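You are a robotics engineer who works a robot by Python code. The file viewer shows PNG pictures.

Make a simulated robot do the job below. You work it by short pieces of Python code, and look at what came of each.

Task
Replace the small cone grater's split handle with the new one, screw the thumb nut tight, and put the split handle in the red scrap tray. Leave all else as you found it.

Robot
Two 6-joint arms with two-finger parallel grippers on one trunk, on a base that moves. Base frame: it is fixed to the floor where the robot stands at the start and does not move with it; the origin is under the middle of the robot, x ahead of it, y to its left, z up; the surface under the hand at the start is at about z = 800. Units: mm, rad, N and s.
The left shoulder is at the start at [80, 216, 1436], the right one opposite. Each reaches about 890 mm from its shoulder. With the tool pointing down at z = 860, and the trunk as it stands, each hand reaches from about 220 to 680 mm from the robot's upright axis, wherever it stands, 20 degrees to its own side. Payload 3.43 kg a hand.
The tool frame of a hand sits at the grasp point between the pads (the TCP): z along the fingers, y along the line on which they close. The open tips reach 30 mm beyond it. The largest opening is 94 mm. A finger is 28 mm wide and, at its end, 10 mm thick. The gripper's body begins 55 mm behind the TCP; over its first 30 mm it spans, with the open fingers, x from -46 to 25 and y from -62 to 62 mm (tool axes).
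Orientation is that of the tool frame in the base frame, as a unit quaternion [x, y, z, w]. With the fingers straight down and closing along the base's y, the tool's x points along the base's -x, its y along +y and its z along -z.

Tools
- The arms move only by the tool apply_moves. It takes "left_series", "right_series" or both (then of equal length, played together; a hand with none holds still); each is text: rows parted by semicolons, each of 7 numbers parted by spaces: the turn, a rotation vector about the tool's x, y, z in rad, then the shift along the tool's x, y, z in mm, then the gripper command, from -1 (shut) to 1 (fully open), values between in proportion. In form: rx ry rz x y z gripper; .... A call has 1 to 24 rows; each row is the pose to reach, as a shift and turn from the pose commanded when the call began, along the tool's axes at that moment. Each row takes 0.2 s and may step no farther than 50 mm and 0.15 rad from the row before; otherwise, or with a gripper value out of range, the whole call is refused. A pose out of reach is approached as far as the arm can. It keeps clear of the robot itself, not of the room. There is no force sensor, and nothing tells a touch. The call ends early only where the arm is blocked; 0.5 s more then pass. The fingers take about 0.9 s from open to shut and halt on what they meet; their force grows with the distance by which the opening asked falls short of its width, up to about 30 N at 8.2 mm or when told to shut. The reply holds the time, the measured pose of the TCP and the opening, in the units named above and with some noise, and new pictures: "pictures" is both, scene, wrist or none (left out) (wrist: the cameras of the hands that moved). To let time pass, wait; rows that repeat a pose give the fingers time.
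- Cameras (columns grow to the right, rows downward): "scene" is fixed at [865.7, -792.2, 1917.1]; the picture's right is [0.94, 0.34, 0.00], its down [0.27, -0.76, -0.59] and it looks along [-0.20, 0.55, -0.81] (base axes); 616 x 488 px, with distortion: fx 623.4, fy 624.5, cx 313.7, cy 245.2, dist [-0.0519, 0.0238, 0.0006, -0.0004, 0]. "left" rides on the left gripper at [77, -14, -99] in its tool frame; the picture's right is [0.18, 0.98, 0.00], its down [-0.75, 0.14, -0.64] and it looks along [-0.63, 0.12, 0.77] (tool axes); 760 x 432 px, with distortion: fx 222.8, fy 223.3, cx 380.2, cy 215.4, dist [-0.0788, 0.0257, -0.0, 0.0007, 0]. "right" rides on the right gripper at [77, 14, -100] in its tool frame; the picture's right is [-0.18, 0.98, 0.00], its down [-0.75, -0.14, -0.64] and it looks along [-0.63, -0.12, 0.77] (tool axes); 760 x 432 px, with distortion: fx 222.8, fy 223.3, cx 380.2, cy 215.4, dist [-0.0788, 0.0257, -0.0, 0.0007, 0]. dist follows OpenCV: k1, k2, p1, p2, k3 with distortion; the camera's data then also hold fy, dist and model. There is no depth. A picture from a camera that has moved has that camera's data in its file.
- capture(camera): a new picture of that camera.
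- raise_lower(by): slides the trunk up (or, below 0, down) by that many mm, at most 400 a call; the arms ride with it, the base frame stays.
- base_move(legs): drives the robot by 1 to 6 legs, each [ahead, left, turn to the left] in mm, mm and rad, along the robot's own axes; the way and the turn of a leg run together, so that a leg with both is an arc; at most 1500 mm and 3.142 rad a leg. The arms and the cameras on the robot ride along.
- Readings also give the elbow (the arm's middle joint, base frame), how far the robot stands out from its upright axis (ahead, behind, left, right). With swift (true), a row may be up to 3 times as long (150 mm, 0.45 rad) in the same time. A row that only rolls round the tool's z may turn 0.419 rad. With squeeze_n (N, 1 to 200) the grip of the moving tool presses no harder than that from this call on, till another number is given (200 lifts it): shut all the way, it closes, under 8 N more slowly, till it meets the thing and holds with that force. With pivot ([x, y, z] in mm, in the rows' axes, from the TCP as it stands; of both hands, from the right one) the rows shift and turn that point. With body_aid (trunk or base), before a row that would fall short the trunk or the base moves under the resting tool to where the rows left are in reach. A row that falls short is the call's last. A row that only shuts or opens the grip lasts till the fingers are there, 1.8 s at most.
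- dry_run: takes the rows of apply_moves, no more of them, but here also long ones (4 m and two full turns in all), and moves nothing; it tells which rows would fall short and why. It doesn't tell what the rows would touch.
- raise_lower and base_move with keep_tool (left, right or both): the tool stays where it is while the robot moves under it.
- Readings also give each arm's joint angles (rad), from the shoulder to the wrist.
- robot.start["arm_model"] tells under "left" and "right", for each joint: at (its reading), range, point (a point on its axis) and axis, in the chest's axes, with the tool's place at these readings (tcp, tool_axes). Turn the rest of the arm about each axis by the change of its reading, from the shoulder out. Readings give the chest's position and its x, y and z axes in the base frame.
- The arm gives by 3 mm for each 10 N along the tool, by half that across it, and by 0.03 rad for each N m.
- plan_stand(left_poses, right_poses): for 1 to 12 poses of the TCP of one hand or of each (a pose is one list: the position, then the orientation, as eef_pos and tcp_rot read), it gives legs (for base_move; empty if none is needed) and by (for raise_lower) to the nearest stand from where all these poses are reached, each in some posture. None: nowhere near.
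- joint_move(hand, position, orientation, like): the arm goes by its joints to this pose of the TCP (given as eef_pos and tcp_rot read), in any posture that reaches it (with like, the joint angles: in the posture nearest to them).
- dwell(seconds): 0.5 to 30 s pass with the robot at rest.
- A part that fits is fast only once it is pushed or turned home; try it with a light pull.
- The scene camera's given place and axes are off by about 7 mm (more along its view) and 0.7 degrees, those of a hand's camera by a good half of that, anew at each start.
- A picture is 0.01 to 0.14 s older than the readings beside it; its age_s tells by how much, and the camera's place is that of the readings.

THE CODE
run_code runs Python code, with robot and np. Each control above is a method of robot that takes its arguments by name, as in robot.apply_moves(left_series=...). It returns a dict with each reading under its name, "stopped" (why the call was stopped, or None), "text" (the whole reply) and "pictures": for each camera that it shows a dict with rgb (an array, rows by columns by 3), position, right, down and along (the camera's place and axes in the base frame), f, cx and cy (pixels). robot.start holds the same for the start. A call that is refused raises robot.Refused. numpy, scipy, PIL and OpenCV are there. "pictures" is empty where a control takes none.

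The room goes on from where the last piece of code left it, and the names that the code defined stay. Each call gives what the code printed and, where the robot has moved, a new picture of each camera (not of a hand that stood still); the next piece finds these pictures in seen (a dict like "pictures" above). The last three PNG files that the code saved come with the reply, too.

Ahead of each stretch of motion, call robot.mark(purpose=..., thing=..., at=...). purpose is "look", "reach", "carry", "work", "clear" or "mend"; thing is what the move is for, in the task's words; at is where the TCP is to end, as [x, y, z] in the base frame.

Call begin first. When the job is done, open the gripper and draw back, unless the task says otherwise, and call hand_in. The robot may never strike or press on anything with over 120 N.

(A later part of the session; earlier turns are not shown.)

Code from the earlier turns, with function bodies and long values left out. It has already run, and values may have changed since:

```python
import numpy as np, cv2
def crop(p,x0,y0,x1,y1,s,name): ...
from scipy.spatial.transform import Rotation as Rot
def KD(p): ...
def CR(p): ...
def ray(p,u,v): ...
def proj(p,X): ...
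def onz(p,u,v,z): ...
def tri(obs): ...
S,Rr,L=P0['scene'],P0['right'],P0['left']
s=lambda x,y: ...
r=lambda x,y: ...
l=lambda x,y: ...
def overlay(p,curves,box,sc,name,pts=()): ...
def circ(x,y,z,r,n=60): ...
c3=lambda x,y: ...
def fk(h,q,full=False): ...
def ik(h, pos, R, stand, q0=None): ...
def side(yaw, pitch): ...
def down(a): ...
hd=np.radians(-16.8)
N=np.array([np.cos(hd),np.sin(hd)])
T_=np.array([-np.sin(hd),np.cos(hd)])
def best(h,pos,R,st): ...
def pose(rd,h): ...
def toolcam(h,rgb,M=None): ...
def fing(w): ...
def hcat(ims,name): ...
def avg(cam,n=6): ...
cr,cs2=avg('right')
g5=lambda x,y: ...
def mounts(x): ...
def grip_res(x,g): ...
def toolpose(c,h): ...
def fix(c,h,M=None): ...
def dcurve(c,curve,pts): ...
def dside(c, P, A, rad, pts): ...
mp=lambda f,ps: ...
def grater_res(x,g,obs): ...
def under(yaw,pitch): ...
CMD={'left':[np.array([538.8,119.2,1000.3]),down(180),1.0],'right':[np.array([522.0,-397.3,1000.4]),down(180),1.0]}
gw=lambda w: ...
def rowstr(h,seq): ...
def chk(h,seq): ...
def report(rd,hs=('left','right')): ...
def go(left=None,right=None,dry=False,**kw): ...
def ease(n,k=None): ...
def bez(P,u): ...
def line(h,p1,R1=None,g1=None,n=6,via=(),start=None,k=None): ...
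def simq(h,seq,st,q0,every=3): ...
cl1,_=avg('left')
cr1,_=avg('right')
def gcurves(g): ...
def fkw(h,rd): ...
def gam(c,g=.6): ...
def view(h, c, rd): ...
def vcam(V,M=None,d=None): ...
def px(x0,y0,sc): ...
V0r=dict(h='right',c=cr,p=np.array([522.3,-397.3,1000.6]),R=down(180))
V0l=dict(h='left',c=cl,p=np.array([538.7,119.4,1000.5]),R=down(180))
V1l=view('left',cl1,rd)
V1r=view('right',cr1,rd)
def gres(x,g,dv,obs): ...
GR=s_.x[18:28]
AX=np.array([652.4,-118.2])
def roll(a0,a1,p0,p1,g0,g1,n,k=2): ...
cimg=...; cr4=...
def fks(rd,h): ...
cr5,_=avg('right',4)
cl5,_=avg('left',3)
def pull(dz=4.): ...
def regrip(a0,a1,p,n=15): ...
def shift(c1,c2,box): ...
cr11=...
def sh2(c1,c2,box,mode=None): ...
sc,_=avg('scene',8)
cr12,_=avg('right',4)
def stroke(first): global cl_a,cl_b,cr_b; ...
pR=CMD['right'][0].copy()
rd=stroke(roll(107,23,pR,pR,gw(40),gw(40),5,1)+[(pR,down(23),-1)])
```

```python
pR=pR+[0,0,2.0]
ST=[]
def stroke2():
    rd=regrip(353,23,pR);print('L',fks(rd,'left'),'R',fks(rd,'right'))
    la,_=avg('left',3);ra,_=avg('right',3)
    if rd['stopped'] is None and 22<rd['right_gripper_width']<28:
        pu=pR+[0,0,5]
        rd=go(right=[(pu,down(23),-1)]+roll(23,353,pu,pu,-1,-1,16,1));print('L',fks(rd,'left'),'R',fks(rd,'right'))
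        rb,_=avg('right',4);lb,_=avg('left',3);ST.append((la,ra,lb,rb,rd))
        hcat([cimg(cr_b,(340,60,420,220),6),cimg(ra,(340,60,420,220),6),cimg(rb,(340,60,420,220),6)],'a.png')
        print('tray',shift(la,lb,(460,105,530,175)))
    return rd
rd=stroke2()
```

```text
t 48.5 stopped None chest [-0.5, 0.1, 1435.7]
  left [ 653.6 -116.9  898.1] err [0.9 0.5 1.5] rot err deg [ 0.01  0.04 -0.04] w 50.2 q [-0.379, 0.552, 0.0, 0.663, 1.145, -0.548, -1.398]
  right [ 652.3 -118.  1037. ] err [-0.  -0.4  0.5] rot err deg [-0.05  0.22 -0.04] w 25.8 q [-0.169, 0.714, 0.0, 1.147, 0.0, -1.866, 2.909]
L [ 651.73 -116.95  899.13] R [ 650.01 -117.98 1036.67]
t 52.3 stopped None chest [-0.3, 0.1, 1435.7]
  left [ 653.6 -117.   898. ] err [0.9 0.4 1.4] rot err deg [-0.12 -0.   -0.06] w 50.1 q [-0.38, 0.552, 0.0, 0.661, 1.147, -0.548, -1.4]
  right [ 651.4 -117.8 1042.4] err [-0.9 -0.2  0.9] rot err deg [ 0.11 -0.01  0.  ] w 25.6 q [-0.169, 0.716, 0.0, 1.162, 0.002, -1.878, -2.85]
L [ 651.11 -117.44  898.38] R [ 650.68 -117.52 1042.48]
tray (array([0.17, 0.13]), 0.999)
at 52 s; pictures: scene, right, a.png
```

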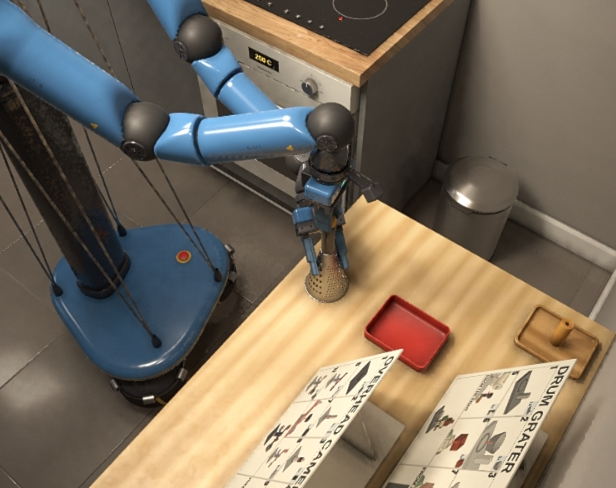

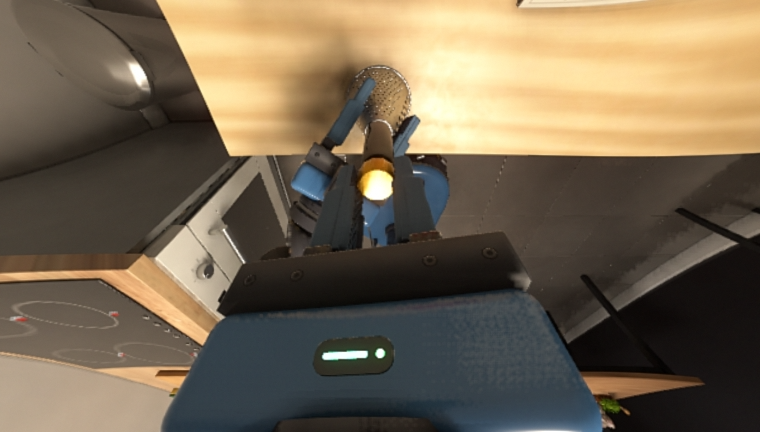

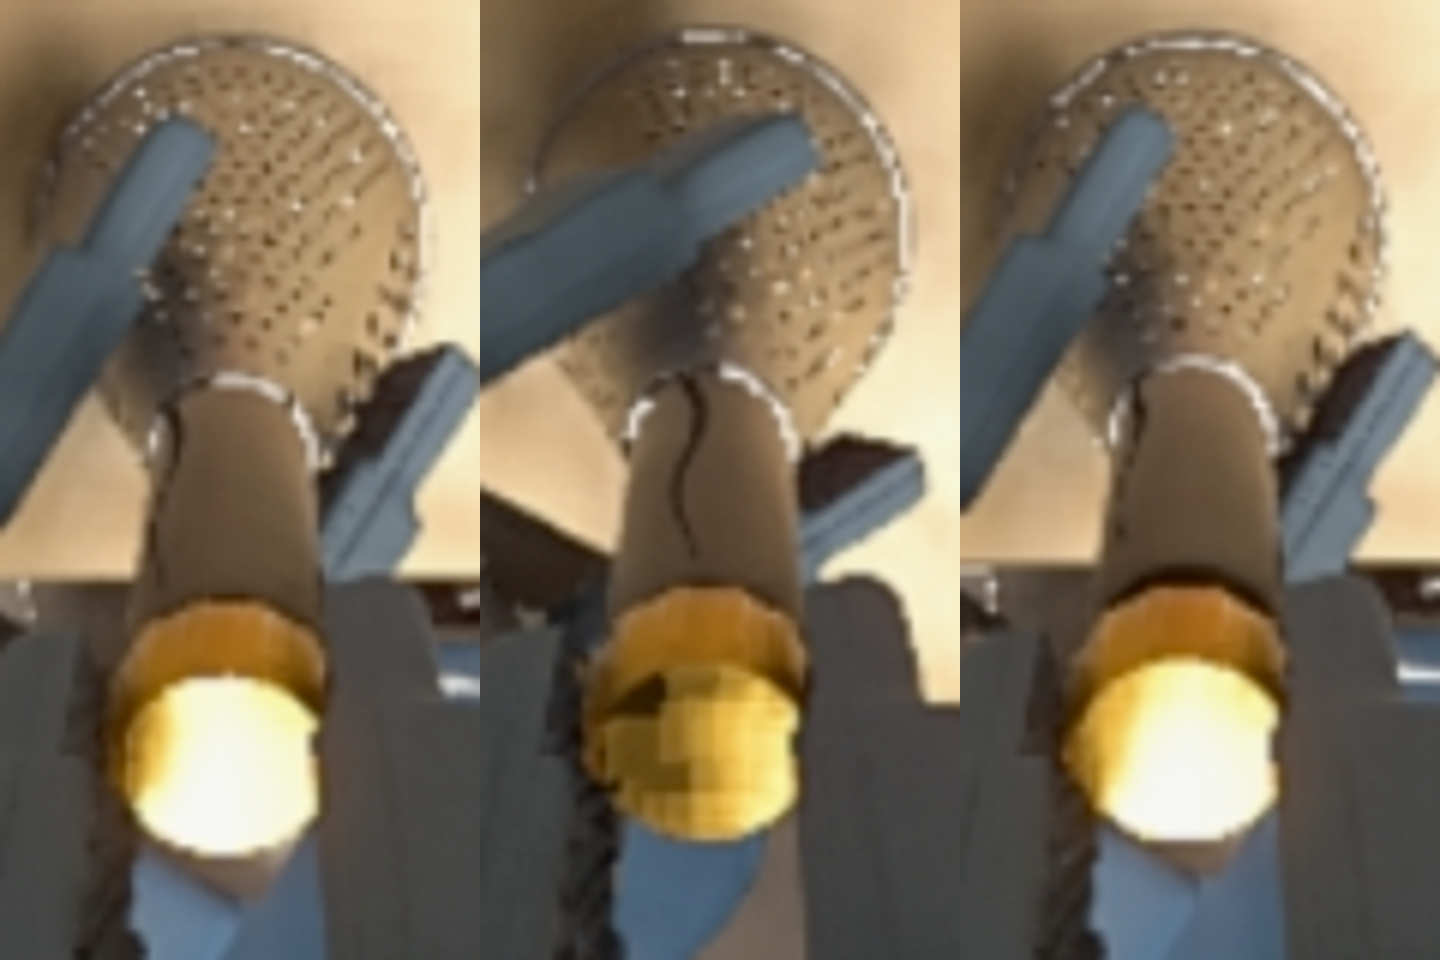

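```python
sc,_=avg('scene',6)
F12=fix(cr12,'right');F4=fix(cr4,'right');F1=vcam(V1r);FL1=vcam(V1l);FL5=fix(cl5,'left')
crop(cr12,420,50,760,390,4,'a.png');crop(cr4,430,0,760,400,3,'b.png')
hcat([cimg(cl1,(400,80,600,200),5),cimg(cl5,(530,140,650,230),7)],'c.png')
```

```text
at 52 s; pictures: a.png, b.png, c.png
```

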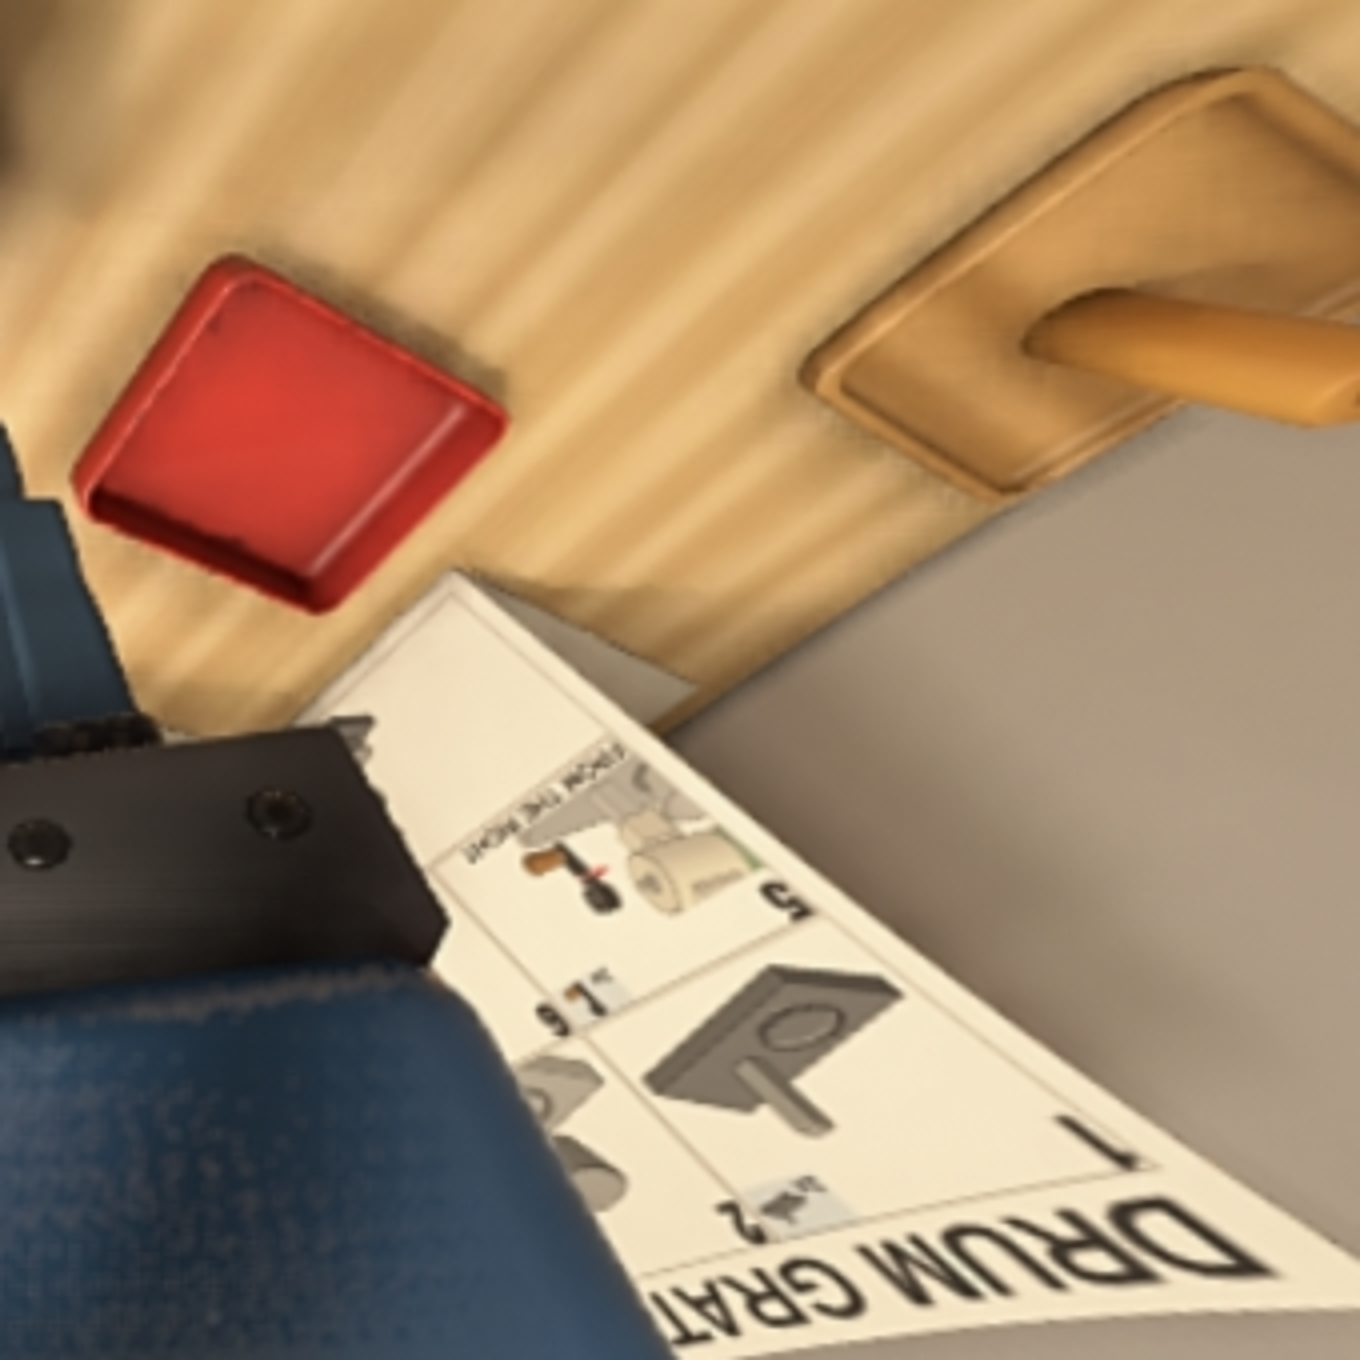

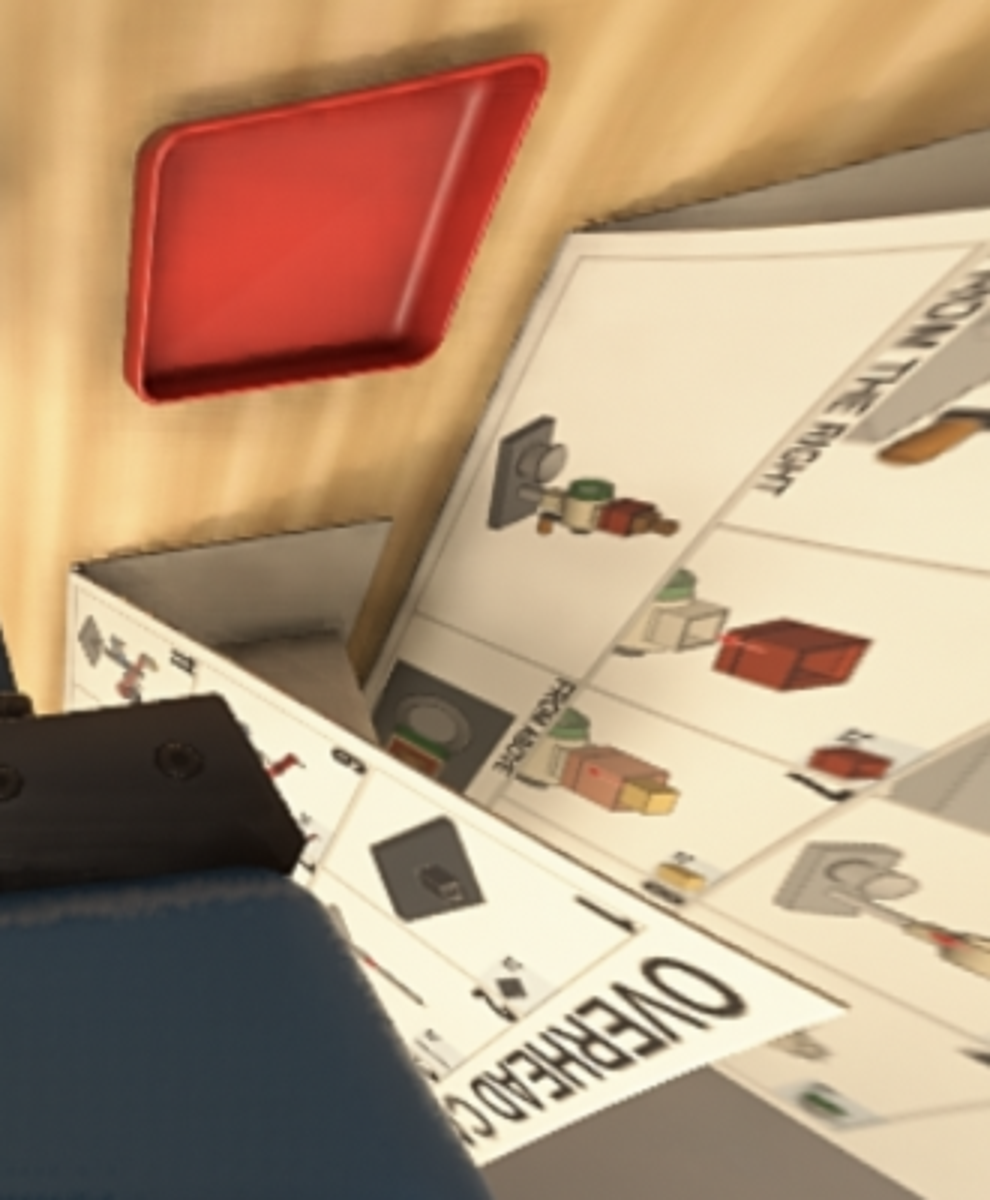

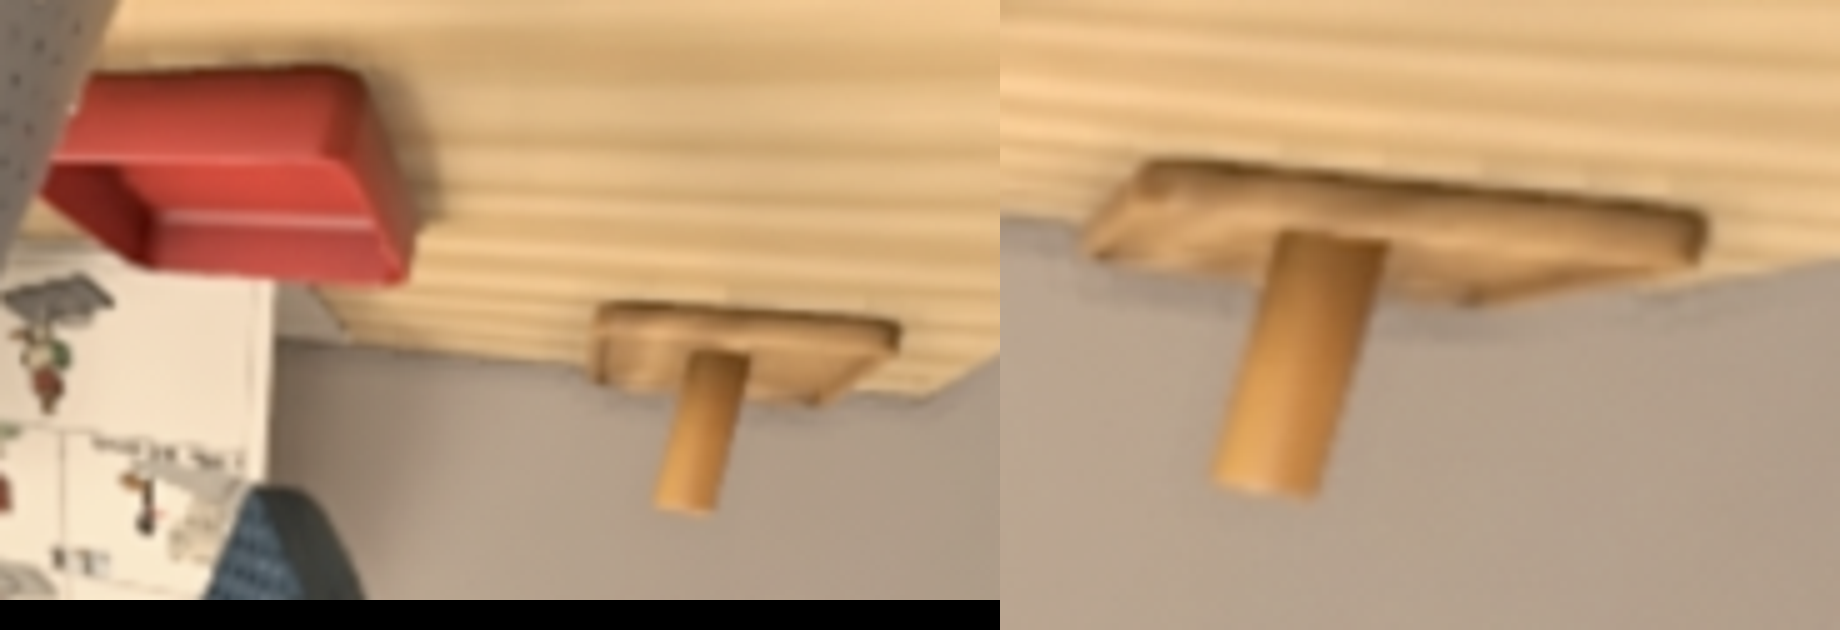

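```python
crop(gam(sc),30,200,270,430,5,'a.png');crop(gam(cr1),200,100,420,260,5,'b.png');crop(gam(cr),380,0,760,140,4,'c.png')
```

```text
at 52 s; pictures: a.png, b.png, c.png
```

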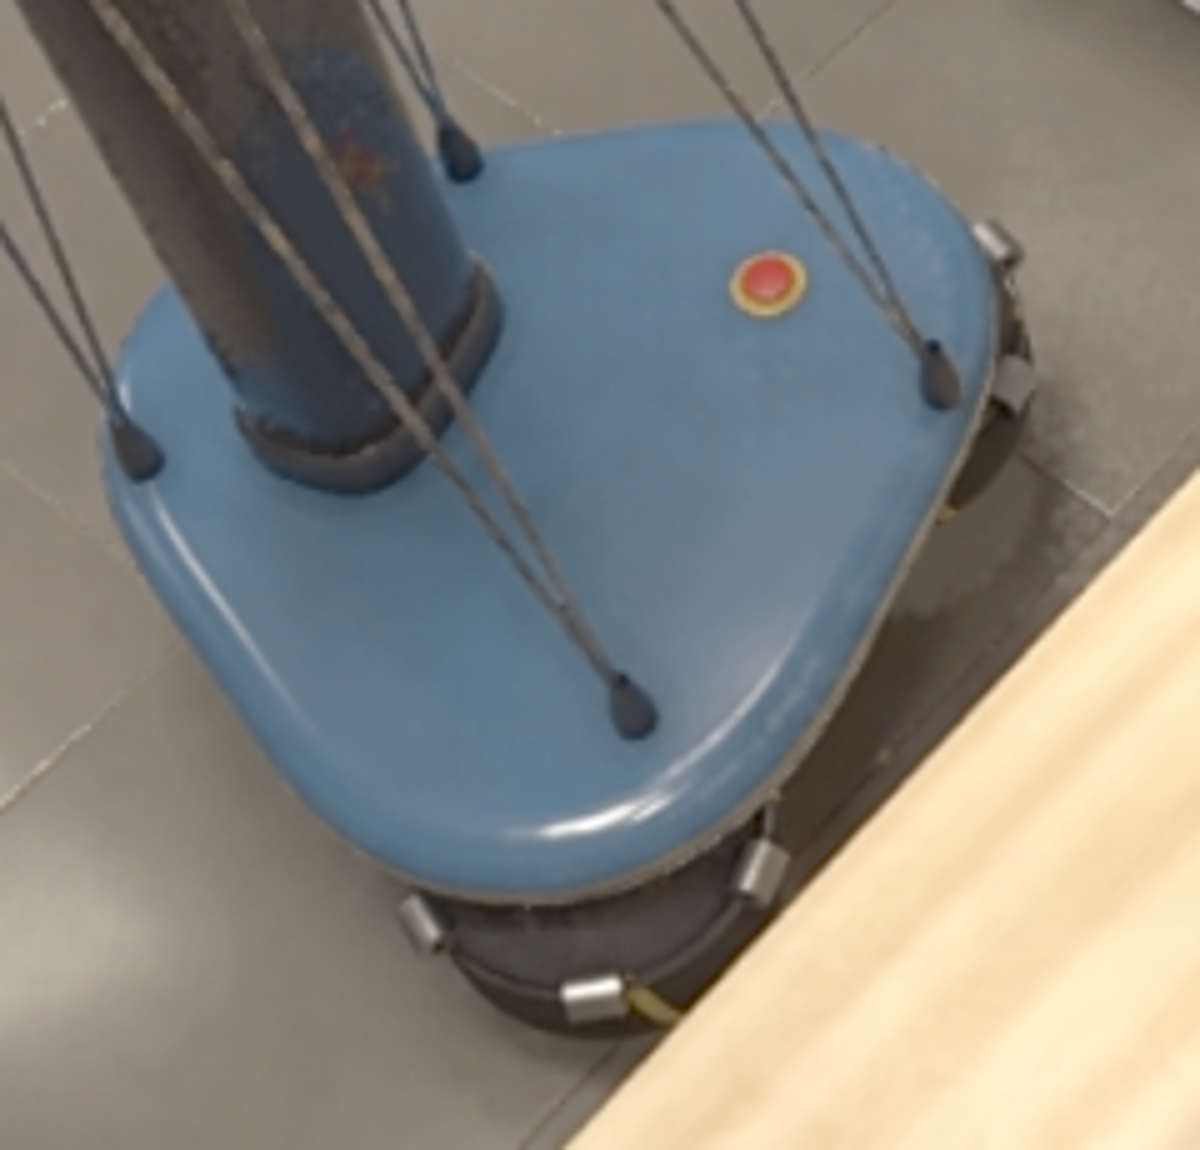

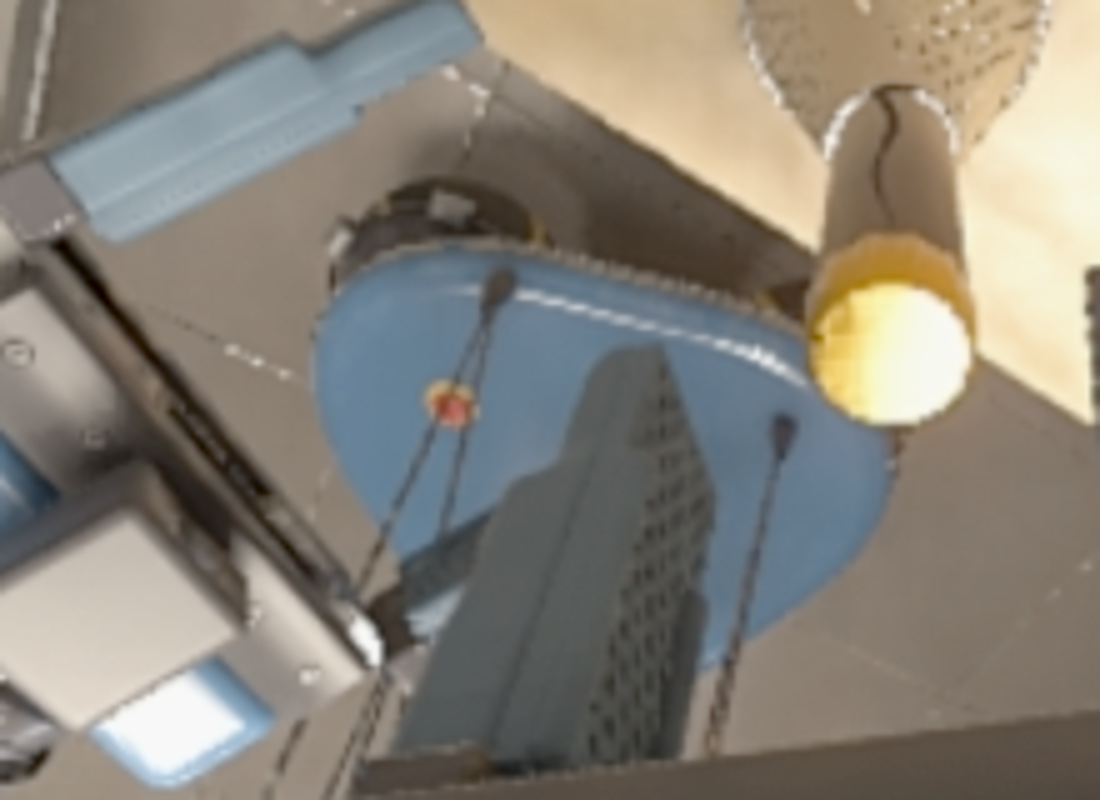

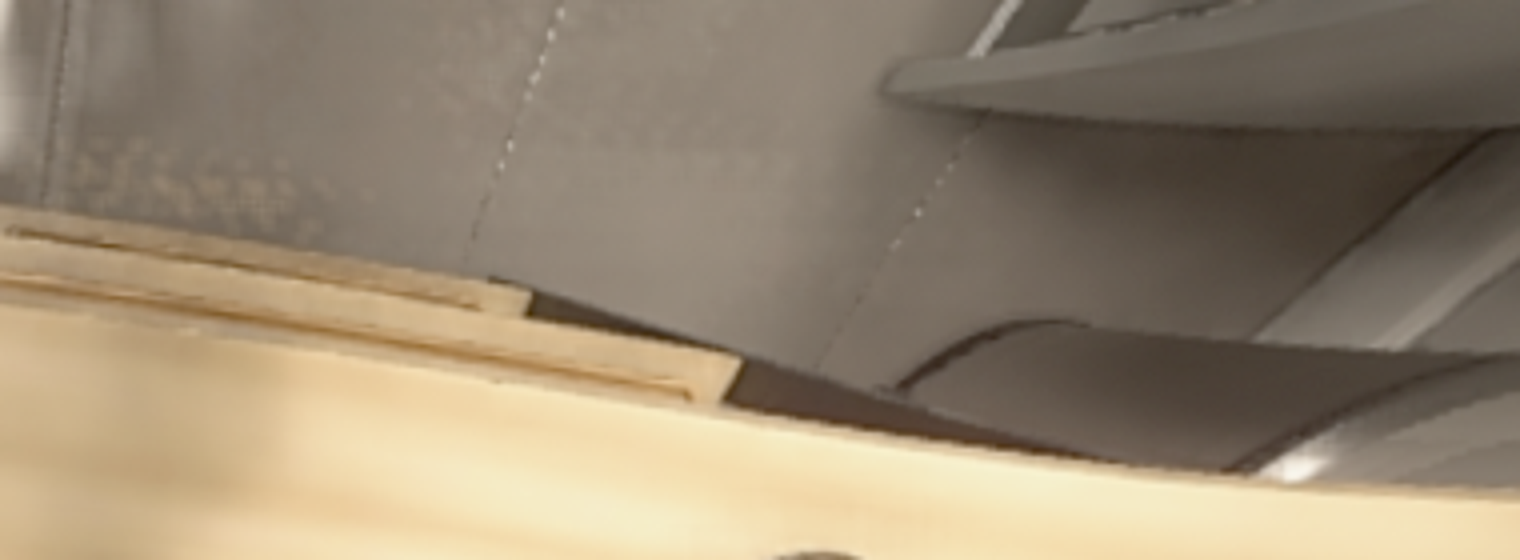

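```python
nt=lambda X:np.array([X[:2]@N,X[:2]@T_,X[2]])
a12=px(420,50,4);b4=px(430,0,3);c1=px(400,80,5);c5=lambda x,y:px(530,140,7)(x-1000,y)
sb=px(30,200,5);rb=px(200,100,5);rc=px(380,0,4)
R0f=vcam(V0r);L0f=vcam(V0l)
def show(n,obs):
    X,e=tri(obs);print(n,X.round(1),'nt',nt(X).round(),e);return X
show('roller L1',[(S,*sb(997,243)),(F1,*rb(340,240))]);show('roller L2',[(S,*sb(1013,385)),(F1,*rb(453,205))])
show('anchor L',[(S,*sb(938,385)),(F1,*rb(498,288))]);show('anchor R',[(S,*sb(633,712)),(F1,*rb(783,433))])
show('upper shelf',[(L0f,*c3(1113,345)),(R0f,*rc(742,357))]);show('lower shelf',[(L0f,*c3(1120,280)),(R0f,*rc(532,290))]);show('leg',[(L0f,*c3(1125,270)),(R0f,*rc(490,277))])
show('card1 top',[(S,*s(493,636)),(F4,*b4(848,1008))]);show('card1 low',[(S,*s(160,717)),(F4,*b4(72,570))])
show('card2 low',[(S,*s(707,742)),(F4,*b4(568,235)),(F12,*a12(452,572))])
NH=show('new top',[(S,*px(510,290,10)(570,337)),(FL1,*c1(685,510)),(FL5,*c5(1266,490))])
show('new bottom',[(S,*px(510,290,10)(468,508)),(F12,*a12(1085,322))])
RT=[show('red',[(S,*s(*a)),(F4,*b4(*b)),(F12,*a12(*c))]) for a,b,c in(((455,421),(165,133),(240,275)),((678,558),(543,58),(505,422)),((572,708),(430,360),(322,610)),((342,562),(147,398),(92,510)))]
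print(np.mean(RT,0),nt(np.mean(RT,0)),'grater',nt(np.r_[AX,0]))
print('floor',onz(L0f,466,86,0),nt(onz(L0f,466,86,0)),nt(onz(R0f,*rc(885,85),0)))
print('table edge',[nt(onz(fix(cr5,'right'),u,v,800)).round() for u,v in((226,158),(500,157),(700,158))])
```

```text
roller L1 [181.  274.2 198.9] nt [ 94. 315. 199.] [4.0, 4.0]
roller L2 [236.4 178.1 187.8] nt [175. 239. 188.] [6.0, 6.0]
anchor L [226.7 106.8 289.4] nt [186. 168. 289.] [3.0, 3.0]
anchor R [ 155.5 -160.3  290.7] nt [ 195. -109.  291.] [3.2, 3.2]
upper shelf [650.3 112.7 424.6] nt [590. 296. 425.] [0.4, 0.4]
lower shelf [650.4 110.9 112.7] nt [591. 294. 113.] [1.4, 1.4]
leg [654.4 116.3   6.3] nt [593. 300.   6.] [3.2, 3.2]
card1 top [ 848.4 -344.  1064.3] nt [ 912.  -84. 1064.] [0.3, 0.3]
card1 low [ 705.7 -304.1  807.1] nt [763. -87. 807.] [2.4, 2.4]
card2 low [ 954.1 -230.5  808.4] nt [980.  55. 808.] [1.4, 0.7, 1.2]
new top [1124.6  -96.8  881.6] nt [1105.  232.  882.] [3.4, 1.8, 1.7]
new bottom [1127.2  -93.5  811.4] nt [1106.  236.  811.] [1.9, 1.9]
red [ 793.2 -110.7  829.8] nt [791. 123. 830.] [1.5, 1.5, 2.8]
red [ 917.9 -149.9  828.7] nt [922. 122. 829.] [1.9, 0.5, 1.6]
red [ 887.4 -246.3  830.2] nt [921.  21. 830.] [2.2, 1.5, 2.1]
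red [ 764.9 -207.2  832.2] nt [792.  23. 832.] [1.2, 0.7, 1.5]
[ 840.82 -178.51  830.25] [856.53  72.13 830.25] grater [658.72  75.41   0.  ]
floor [566.57 511.62   0.  ] [394.52 653.54   0.  ] [397.06 611.11   0.  ]
table edge [array([581., 332., 800.]), array([ 576., -125.,  800.]), array([ 572., -469.,  800.])]
at 52 s; pictures: none, as the robot has not moved
```

```python
for n,q in dict(aFL=(938,385),aFR=(633,712),aRL=(460,158),aRR=(138,455),mast=(365,370),button=(768,283)).items(): X=onz(S,*sb(*q),290);print(n,X.round(),nt(X).round())
for n,q in dict(L1=(997,243),L2=(1013,385),R1=(762,872),R2=(592,998),R3=(422,925)).items(): X=onz(S,*sb(*q),193);print(n,X.round(),nt(X).round())
for q in[(650,125),(850,140),(975,235),(997,350),(945,510),(860,670),(770,795),(640,880),(520,905),(400,880),(250,770),(115,530),(100,450),(150,305)]: X=onz(S,*sb(*q),245);print('shell',X.round(),nt(X).round())
print(rd['text'])
```

```text
aFL [224. 109. 290.] [183. 169. 290.]
aFR [ 152. -158.  290.] [ 191. -108.  290.]
aRL [-149.  164.  290.] [-190.  114.  290.]
aRR [-221. -106.  290.] [-181. -165.  290.]
mast [-121.   -3.  290.] [-115.  -38.  290.]
button [ 89. 143. 290.] [ 44. 162. 290.]
L1 [175. 281. 193.] [ 86. 320. 193.]
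L2 [233. 179. 193.] [171. 239. 193.]
R1 [ 233. -189.  193.] [ 277. -114.  193.]
R2 [ 175. -294.  193.] [ 252. -231.  193.]
R3 [  58. -288.  193.] [ 139. -259.  193.]
shell [-68. 260. 245.] [-140.  229.  245.]
shell [ 66. 294. 245.] [-21. 300. 245.]
shell [179. 250. 245.] [100. 291. 245.]
shell [231. 171. 245.] [172. 230. 245.]
shell [250.  50. 245.] [224. 120. 245.]
shell [248. -69. 245.] [258.   6. 245.]
shell [ 234. -162.  245.] [271. -87. 245.]
shell [ 187. -236.  245.] [ 247. -172.  245.]
shell [ 129. -273.  245.] [ 203. -224.  245.]
shell [  56. -284.  245.] [ 135. -255.  245.]
shell [ -65. -253.  245.] [  11. -261.  245.]
shell [-234. -139.  245.] [-184. -201.  245.]
shell [-277.  -92.  245.] [-238. -168.  245.]
shell [-309.   15.  245.] [-300.  -75.  245.]
t: 52.3
left_eef_pos: [653.6, -117.0, 898.0]
left_tcp_rot: [0.4, 0.768, -0.232, 0.444]
left_gripper_width: 50.1
left_joint angles: [-0.38, 0.552, 0.0, 0.661, 1.147, -0.548, -1.4]
left_elbow: [286.3, 134.7, 1146.5]
right_eef_pos: [651.4, -117.8, 1042.4]
right_tcp_rot: [0.998, -0.061, 0.0, -0.001]
right_gripper_width: 25.6
right_joint angles: [-0.169, 0.716, 0.0, 1.162, 0.002, -1.878, -2.85]
right_elbow: [343.9, -173.3, 1186.0]
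right joints allow a turn about the tool's z of: [5.76, 0.0]
trunk travel left (down, up): [-767.0, 73.0]
robot x, y, heading: [1.2, 3.1, 0.003]
stands out: [754.0, 332.0, 307.0, 305.0]
chest position: [-0.3, 0.1, 1435.7]
chest axes: [[1.0, 0.0, -0.0004], [0.0, 1.0, 0.0], [0.0004, 0.0, 1.0]]
at 52 s; pictures: none, as the robot has not moved
```

```python
xyB=N*247+T_*70;hB=hd-np.radians(20)
stB=lambda cz:(xyB[0],xyB[1],hB,cz)
stA=(0,0,0,1435.5)
def hgrasp(xy,zbottom,yaw,pitch=35,off=8.):
    y=np.radians(yaw);return np.r_[np.array(xy)-off*np.array([np.cos(y),np.sin(y)]),zbottom+54],under(yaw,pitch)
qL=[0,.4,0,1.3,.5,-.8,-.6]
def t_(n,h,pR_,st,q0): q,e,pts=ik(h,*pR_,st,q0);print(n,q,round(e,1),'elbow',nt(pts[3]).round(),'wrist',nt(pts[5]).round())
print(xyB,hB)
t_('A handle','left',hgrasp(AX,927,-55),stA,qL);t_('A lifted','left',hgrasp(AX,1022,-55),stA,qL)
t_('B lifted','left',hgrasp(AX,1022,-55),stB(1435),qL)
for cz in(1435,1320):
    for yaw in(-55,-70): t_('B red %d %d'%(cz,yaw),'left',hgrasp([841,-178],805,yaw),stB(cz),qL)
for cz in(1340,1320,1290):
    for yaw in(-20,-32): t_('B new %d %d'%(cz,yaw),'left',hgrasp([1125.5,-96],810,yaw),stB(cz),qL)
for z in(927,1022): t_('B ins','left',hgrasp(AX,z,-80),stB(1485),qL)
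t_('B cone','left',(np.r_[AX,897],under(-80,30)),stB(1485),qL)
qR=[-.5,.4,0,1.5,0,-1.9,-2.7]
for z in(1030,1062): t_('B nut','right',(np.r_[AX,z],down(357)),stB(1485),qR)
Rz=lambda a:Rot.from_euler('z',np.radians(a)).as_matrix()
RP=side(10,48)@Rz(27)
for d,z in((125,1050),):
    PP=np.r_[AX+[-d,-45],z]
    t_('A park','right',(PP,RP),stA,qR);t_('B park','right',(PP,RP),stB(1435),qR)
    for dz in(0,50):
        c=vcam(dict(h='right',c=cr,p=PP+[0,0,dz],R=RP));print(c['position'],proj(c,[np.r_[AX,zz] for zz in(927,1010,1030,1090)]))
```

```text
[256.69  -4.38] -0.6422811647339133
A handle [-0.38  0.45  0.    1.16  0.64 -0.84 -0.82] 0.0 elbow [ 203.  213. 1125.] wrist [ 520.  184. 1099.]
A lifted [-0.38  0.46  0.    1.43  0.53 -1.08 -0.63] 0.0 elbow [ 209.  212. 1128.] wrist [ 520.  184. 1194.]
B lifted [-0.11 -0.59  0.    2.53  0.21 -1.   -0.23] 0.0 elbow [ 243.  320. 1113.] wrist [ 520.  184. 1194.]
B red 1435 -55 [ 0.15 -0.04  0.    1.42  0.71 -0.6  -0.9 ] 0.0 elbow [ 419.  241. 1072.] wrist [718. 181. 977.]
B red 1435 -70 [ 0.26  0.04  0.    1.33  0.93 -0.87 -1.28] 0.0 elbow [ 448.  241. 1075.] wrist [751. 214. 977.]
B red 1320 -55 [ 0.15 -0.07  0.    1.83  0.49 -0.91 -0.6 ] 0.0 elbow [405. 244. 956.] wrist [718. 181. 977.]
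B red 1320 -70 [ 0.26  0.    0.    1.74  0.75 -1.12 -0.95] 0.0 elbow [433. 242. 958.] wrist [751. 214. 977.]
B new 1340 -20 [ 0.34  0.55  0.    0.91  0.09 -0.51 -0.11] 0.0 elbow [ 618.  245. 1051.] wrist [930. 243. 982.]
B new 1340 -32 [ 0.41  0.58  0.    0.86  0.51 -0.57 -0.63] 0.0 elbow [ 626.  260. 1058.] wrist [935. 280. 982.]
B new 1320 -20 [ 0.34  0.54  0.    1.    0.08 -0.58 -0.09] 0.0 elbow [ 613.  245. 1028.] wrist [930. 243. 982.]
B new 1320 -32 [ 0.41  0.57  0.    0.96  0.46 -0.64 -0.57] 0.0 elbow [ 621.  260. 1034.] wrist [935. 280. 982.]
B new 1290 -20 [ 0.34  0.53  0.    1.11  0.07 -0.68 -0.08] 0.0 elbow [610. 245. 996.] wrist [930. 243. 982.]
B new 1290 -32 [ 0.41  0.55  0.    1.07  0.41 -0.73 -0.5 ] 0.0 elbow [ 617.  259. 1001.] wrist [935. 280. 982.]
B ins [ 0.28 -0.47  0.    2.01  0.9  -1.12 -1.27] 0.0 elbow [ 264.  255. 1146.] wrist [ 579.  232. 1099.]
B ins [ 0.28 -0.47  0.    2.31  0.81 -1.31 -1.03] 0.0 elbow [ 264.  255. 1146.] wrist [ 579.  232. 1194.]
B cone [ 0.29 -0.4   0.    1.64  1.15 -0.96 -1.62] 0.0 elbow [ 290.  252. 1136.] wrist [579. 234. 999.]
B nut [-0.87  0.36  0.    1.57  0.   -1.93 -2.86] 0.0 elbow [ 389.  -79. 1159.] wrist [ 659.   75. 1235.]
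B nut [-0.87  0.38  0.    1.63  0.   -2.01 -2.86] 2.1 elbow [ 395.  -76. 1163.] wrist [ 658.   75. 1266.]
A park [-0.09 -0.04  0.    2.15  0.06 -1.38 -2.74] 0.0 elbow [ 159. -175. 1072.] wrist [ 430.  -66. 1202.]
B park [-0.83 -0.36  0.    2.43 -0.01 -1.34 -2.66] 0.0 elbow [ 166. -202. 1083.] wrist [ 430.  -66. 1202.]
[ 513.1  -216.41 1169.5 ] [[355.9  116.21]
 [309.48  86.83]
 [292.76  76.33]
 [214.03  26.22]]
[ 513.1  -216.41 1219.5 ] [[373.47 127.48]
 [340.78 106.58]
 [329.72  99.58]
 [283.13  70.28]]
at 52 s; pictures: none, as the robot has not moved
```

```python
robot.mark(purpose='carry',thing='thumb nut',at=[652.3,-117.6,1056])
REF0=(ST[0][3],ST[0][4],CMD['right'][0].copy())
rd=go(right=line('right',CMD['right'][0]+[0,0,14],n=3,k=1))
cr20,_=avg('right',6);cl20,_=avg('left',3);REF1=(cr20,rd,CMD['right'][0].copy())
print('tray',shift(ST[0][2],cl20,(460,105,530,175)))
hcat([cimg(REF0[0],(340,50,420,220),6),cimg(cr20,(340,50,420,220),6)],'a.png')
PP=np.array([545,-200,1000.])
AXL=np.array([652.7,-117.4])
pH,RH=hgrasp(AXL,926.5,-55)
Rseq=line('right',PP,RP,n=13,via=[(605,-160,1075)],k=3)
L0=(CMD['left'][0],CMD['left'][1],gw(64))
Lseq=[L0]*3+line('left',pH,RH,gw(46),n=10,start=L0,k=3)
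Lseq=[(p,R,gw(64) if i<7 else g) for i,(p,R,g) in enumerate(Lseq)]
simq('right',Rseq,stA,rd['right_joint angles'],2)
t_('B park','right',(PP,RP),stB(1435),qR)
for dz in(0,65):
    c=vcam(dict(h='right',c=cr,p=PP+[0,0,dz],R=RP));print(c['position'],proj(c,[np.r_[AX,zz] for zz in(927,1010,1030,1090)]))
go(Lseq,Rseq,dry=True);
```

```text
t 53.4 stopped None chest [-0.4, -0.0, 1435.7]
  left [ 653.6 -117.1  898. ] err [0.9 0.3 1.4] rot err deg [ 0.01  0.04 -0.04] w 50.1 q [-0.379, 0.552, 0.0, 0.661, 1.147, -0.548, -1.4]
  right [ 652.7 -117.8 1056.4] err [ 0.4 -0.2  0.9] rot err deg [ 0.11 -0.01 -0.22] w 25.6 q [-0.169, 0.726, 0.0, 1.19, 0.002, -1.916, -2.848]
tray (array([-0.01, -0.06]), 1.0)
0 [ 649.93 -119.72 1056.42] [-0.17  0.71  0.    1.22  0.   -1.91 -2.85] 0.0 elbow [ 340. -172. 1185.] wrist [ 646. -121. 1261.]
2 [ 637.82 -130.27 1059.22] [-0.15  0.61  0.    1.4   0.01 -1.9  -2.84] 0.0 elbow [ 316. -180. 1161.] wrist [ 616. -136. 1263.]
4 [ 617.63 -146.99 1057.57] [-0.12  0.47  0.    1.62  0.03 -1.84 -2.83] 0.0 elbow [ 275. -193. 1129.] wrist [ 567. -159. 1256.]
6 [ 596.43 -163.51 1048.36] [-0.08  0.32  0.    1.8   0.05 -1.72 -2.83] 0.0 elbow [ 228. -204. 1103.] wrist [ 518. -181. 1237.]
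8 [ 574.21 -179.85 1031.59] [-0.04  0.16  0.    1.92  0.08 -1.54 -2.83] 0.0 elbow [ 174. -212. 1084.] wrist [ 469. -201. 1206.]
10 [ 553.93 -193.99 1010.72] [ 0.01  0.02  0.    1.98  0.12 -1.33 -2.85] 0.0 elbow [ 123. -216. 1074.] wrist [ 427. -217. 1170.]
12 [ 545. -200. 1000.] [ 0.03 -0.04  0.    1.99  0.14 -1.22 -2.87] 0.0 elbow [ 101. -216. 1072.] wrist [ 410. -224. 1152.]
B park [-0.65 -0.36  0.    2.27  0.12 -1.18 -2.84] 0.0 elbow [ 159. -187. 1083.] wrist [ 457.  -96. 1152.]
[ 530.7  -253.21 1119.5 ] [[309.95 132.73]
 [235.73 105.9 ]
 [207.16  95.54]
 [ 17.06  18.77]]
[ 530.7  -253.21 1184.5 ] [[343.03 144.88]
 [297.85 128.32]
 [282.3  122.69]
 [214.94  98.37]]
left 13 (np.float64(12.0), 0.012)
right 13 (np.float64(18.0), 0.075)
every row is in reach
at 53 s; pictures: scene, right, a.png
```

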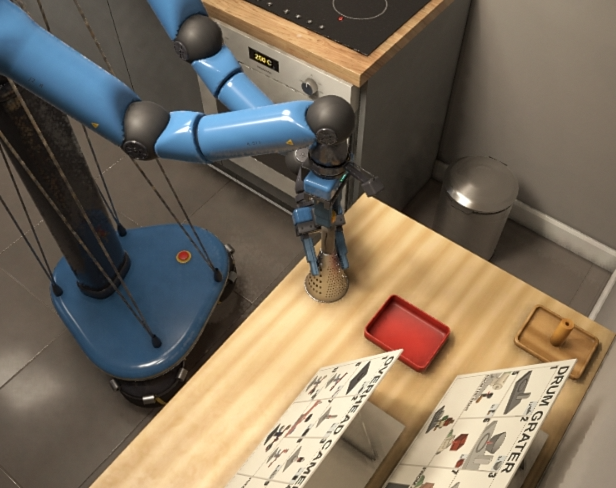

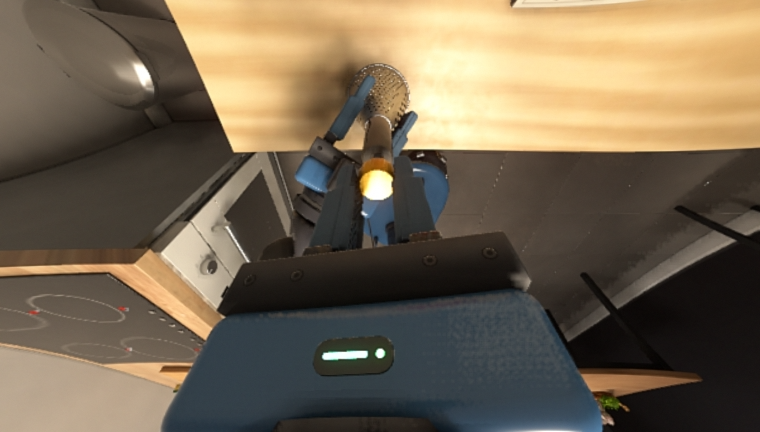

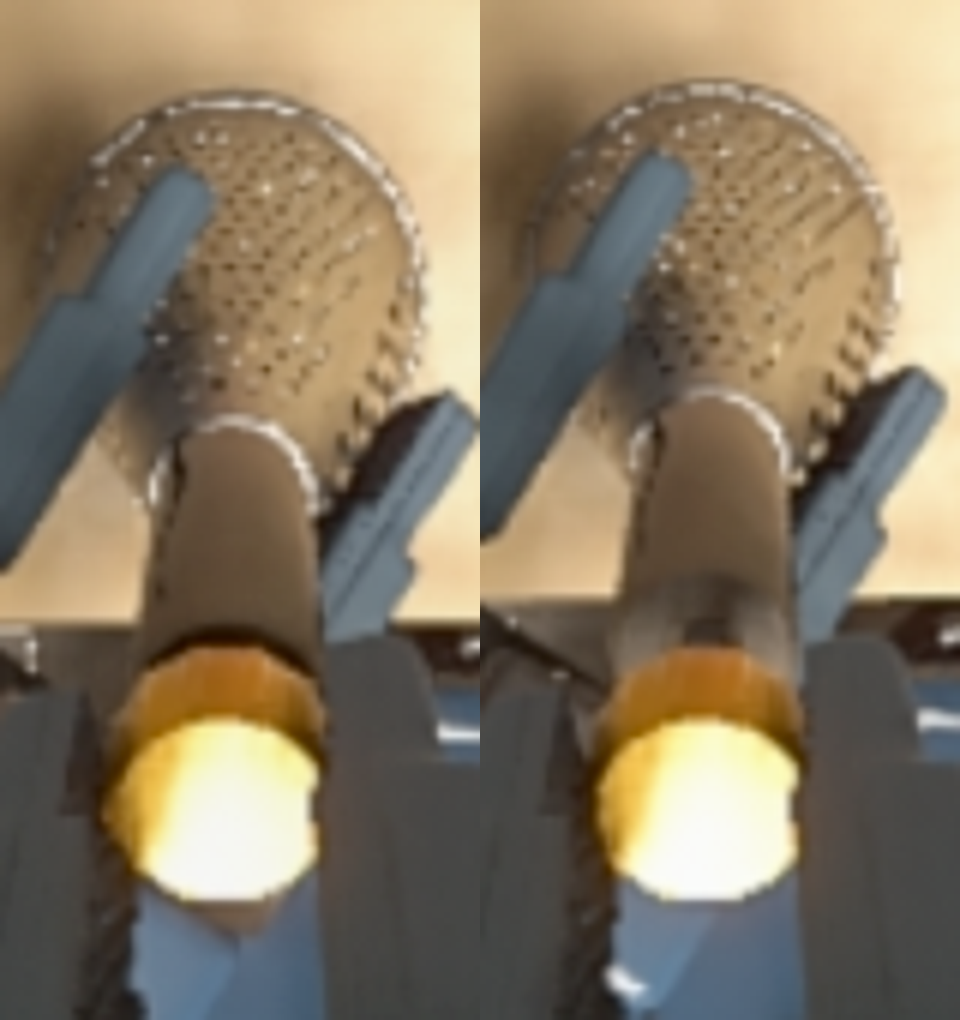

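```python
robot.mark(purpose='reach',thing='split handle',at=[float(v) for v in pH])
rd=go(Lseq,Rseq)
cl21,_=avg('left',6);cr21,_=avg('right',6);V21l=view('left',cl21,rd);V21r=view('right',cr21,rd)
GR[:2]=AX
def gcur2(xy,zs): return [circ(xy[0],xy[1],z,r_) for z,r_ in zs]
ZS=((802.4,46.4),(926.8,13.7),(999,12.2),(1009,3))
overlay(vcam(V21l),gcur2(AX,ZS),(300,0,480,280),4,'a.png');overlay(vcam(V21r),gcur2(AX,ZS),(200,60,440,220),5,'b.png');
```

```text
t 56.5 stopped None chest [-0.6, -0.0, 1435.7]
  left [ 650.9 -111.5  981.2] err [ 2.79 -0.65  0.7 ] rot err deg [-0.19 -0.23  0.17] w 46.1 q [-0.38, 0.449, 0.0, 1.155, 0.649, -0.838, -0.827]
  right [ 544.7 -201.1  999.2] err [-0.3 -1.1 -0.8] rot err deg [-0.25  0.03 -0.22] w 25.6 q [0.024, -0.051, 0.0, 1.988, 0.134, -1.218, -2.866]
at 56 s; pictures: scene, right, left, a.png, b.png
```

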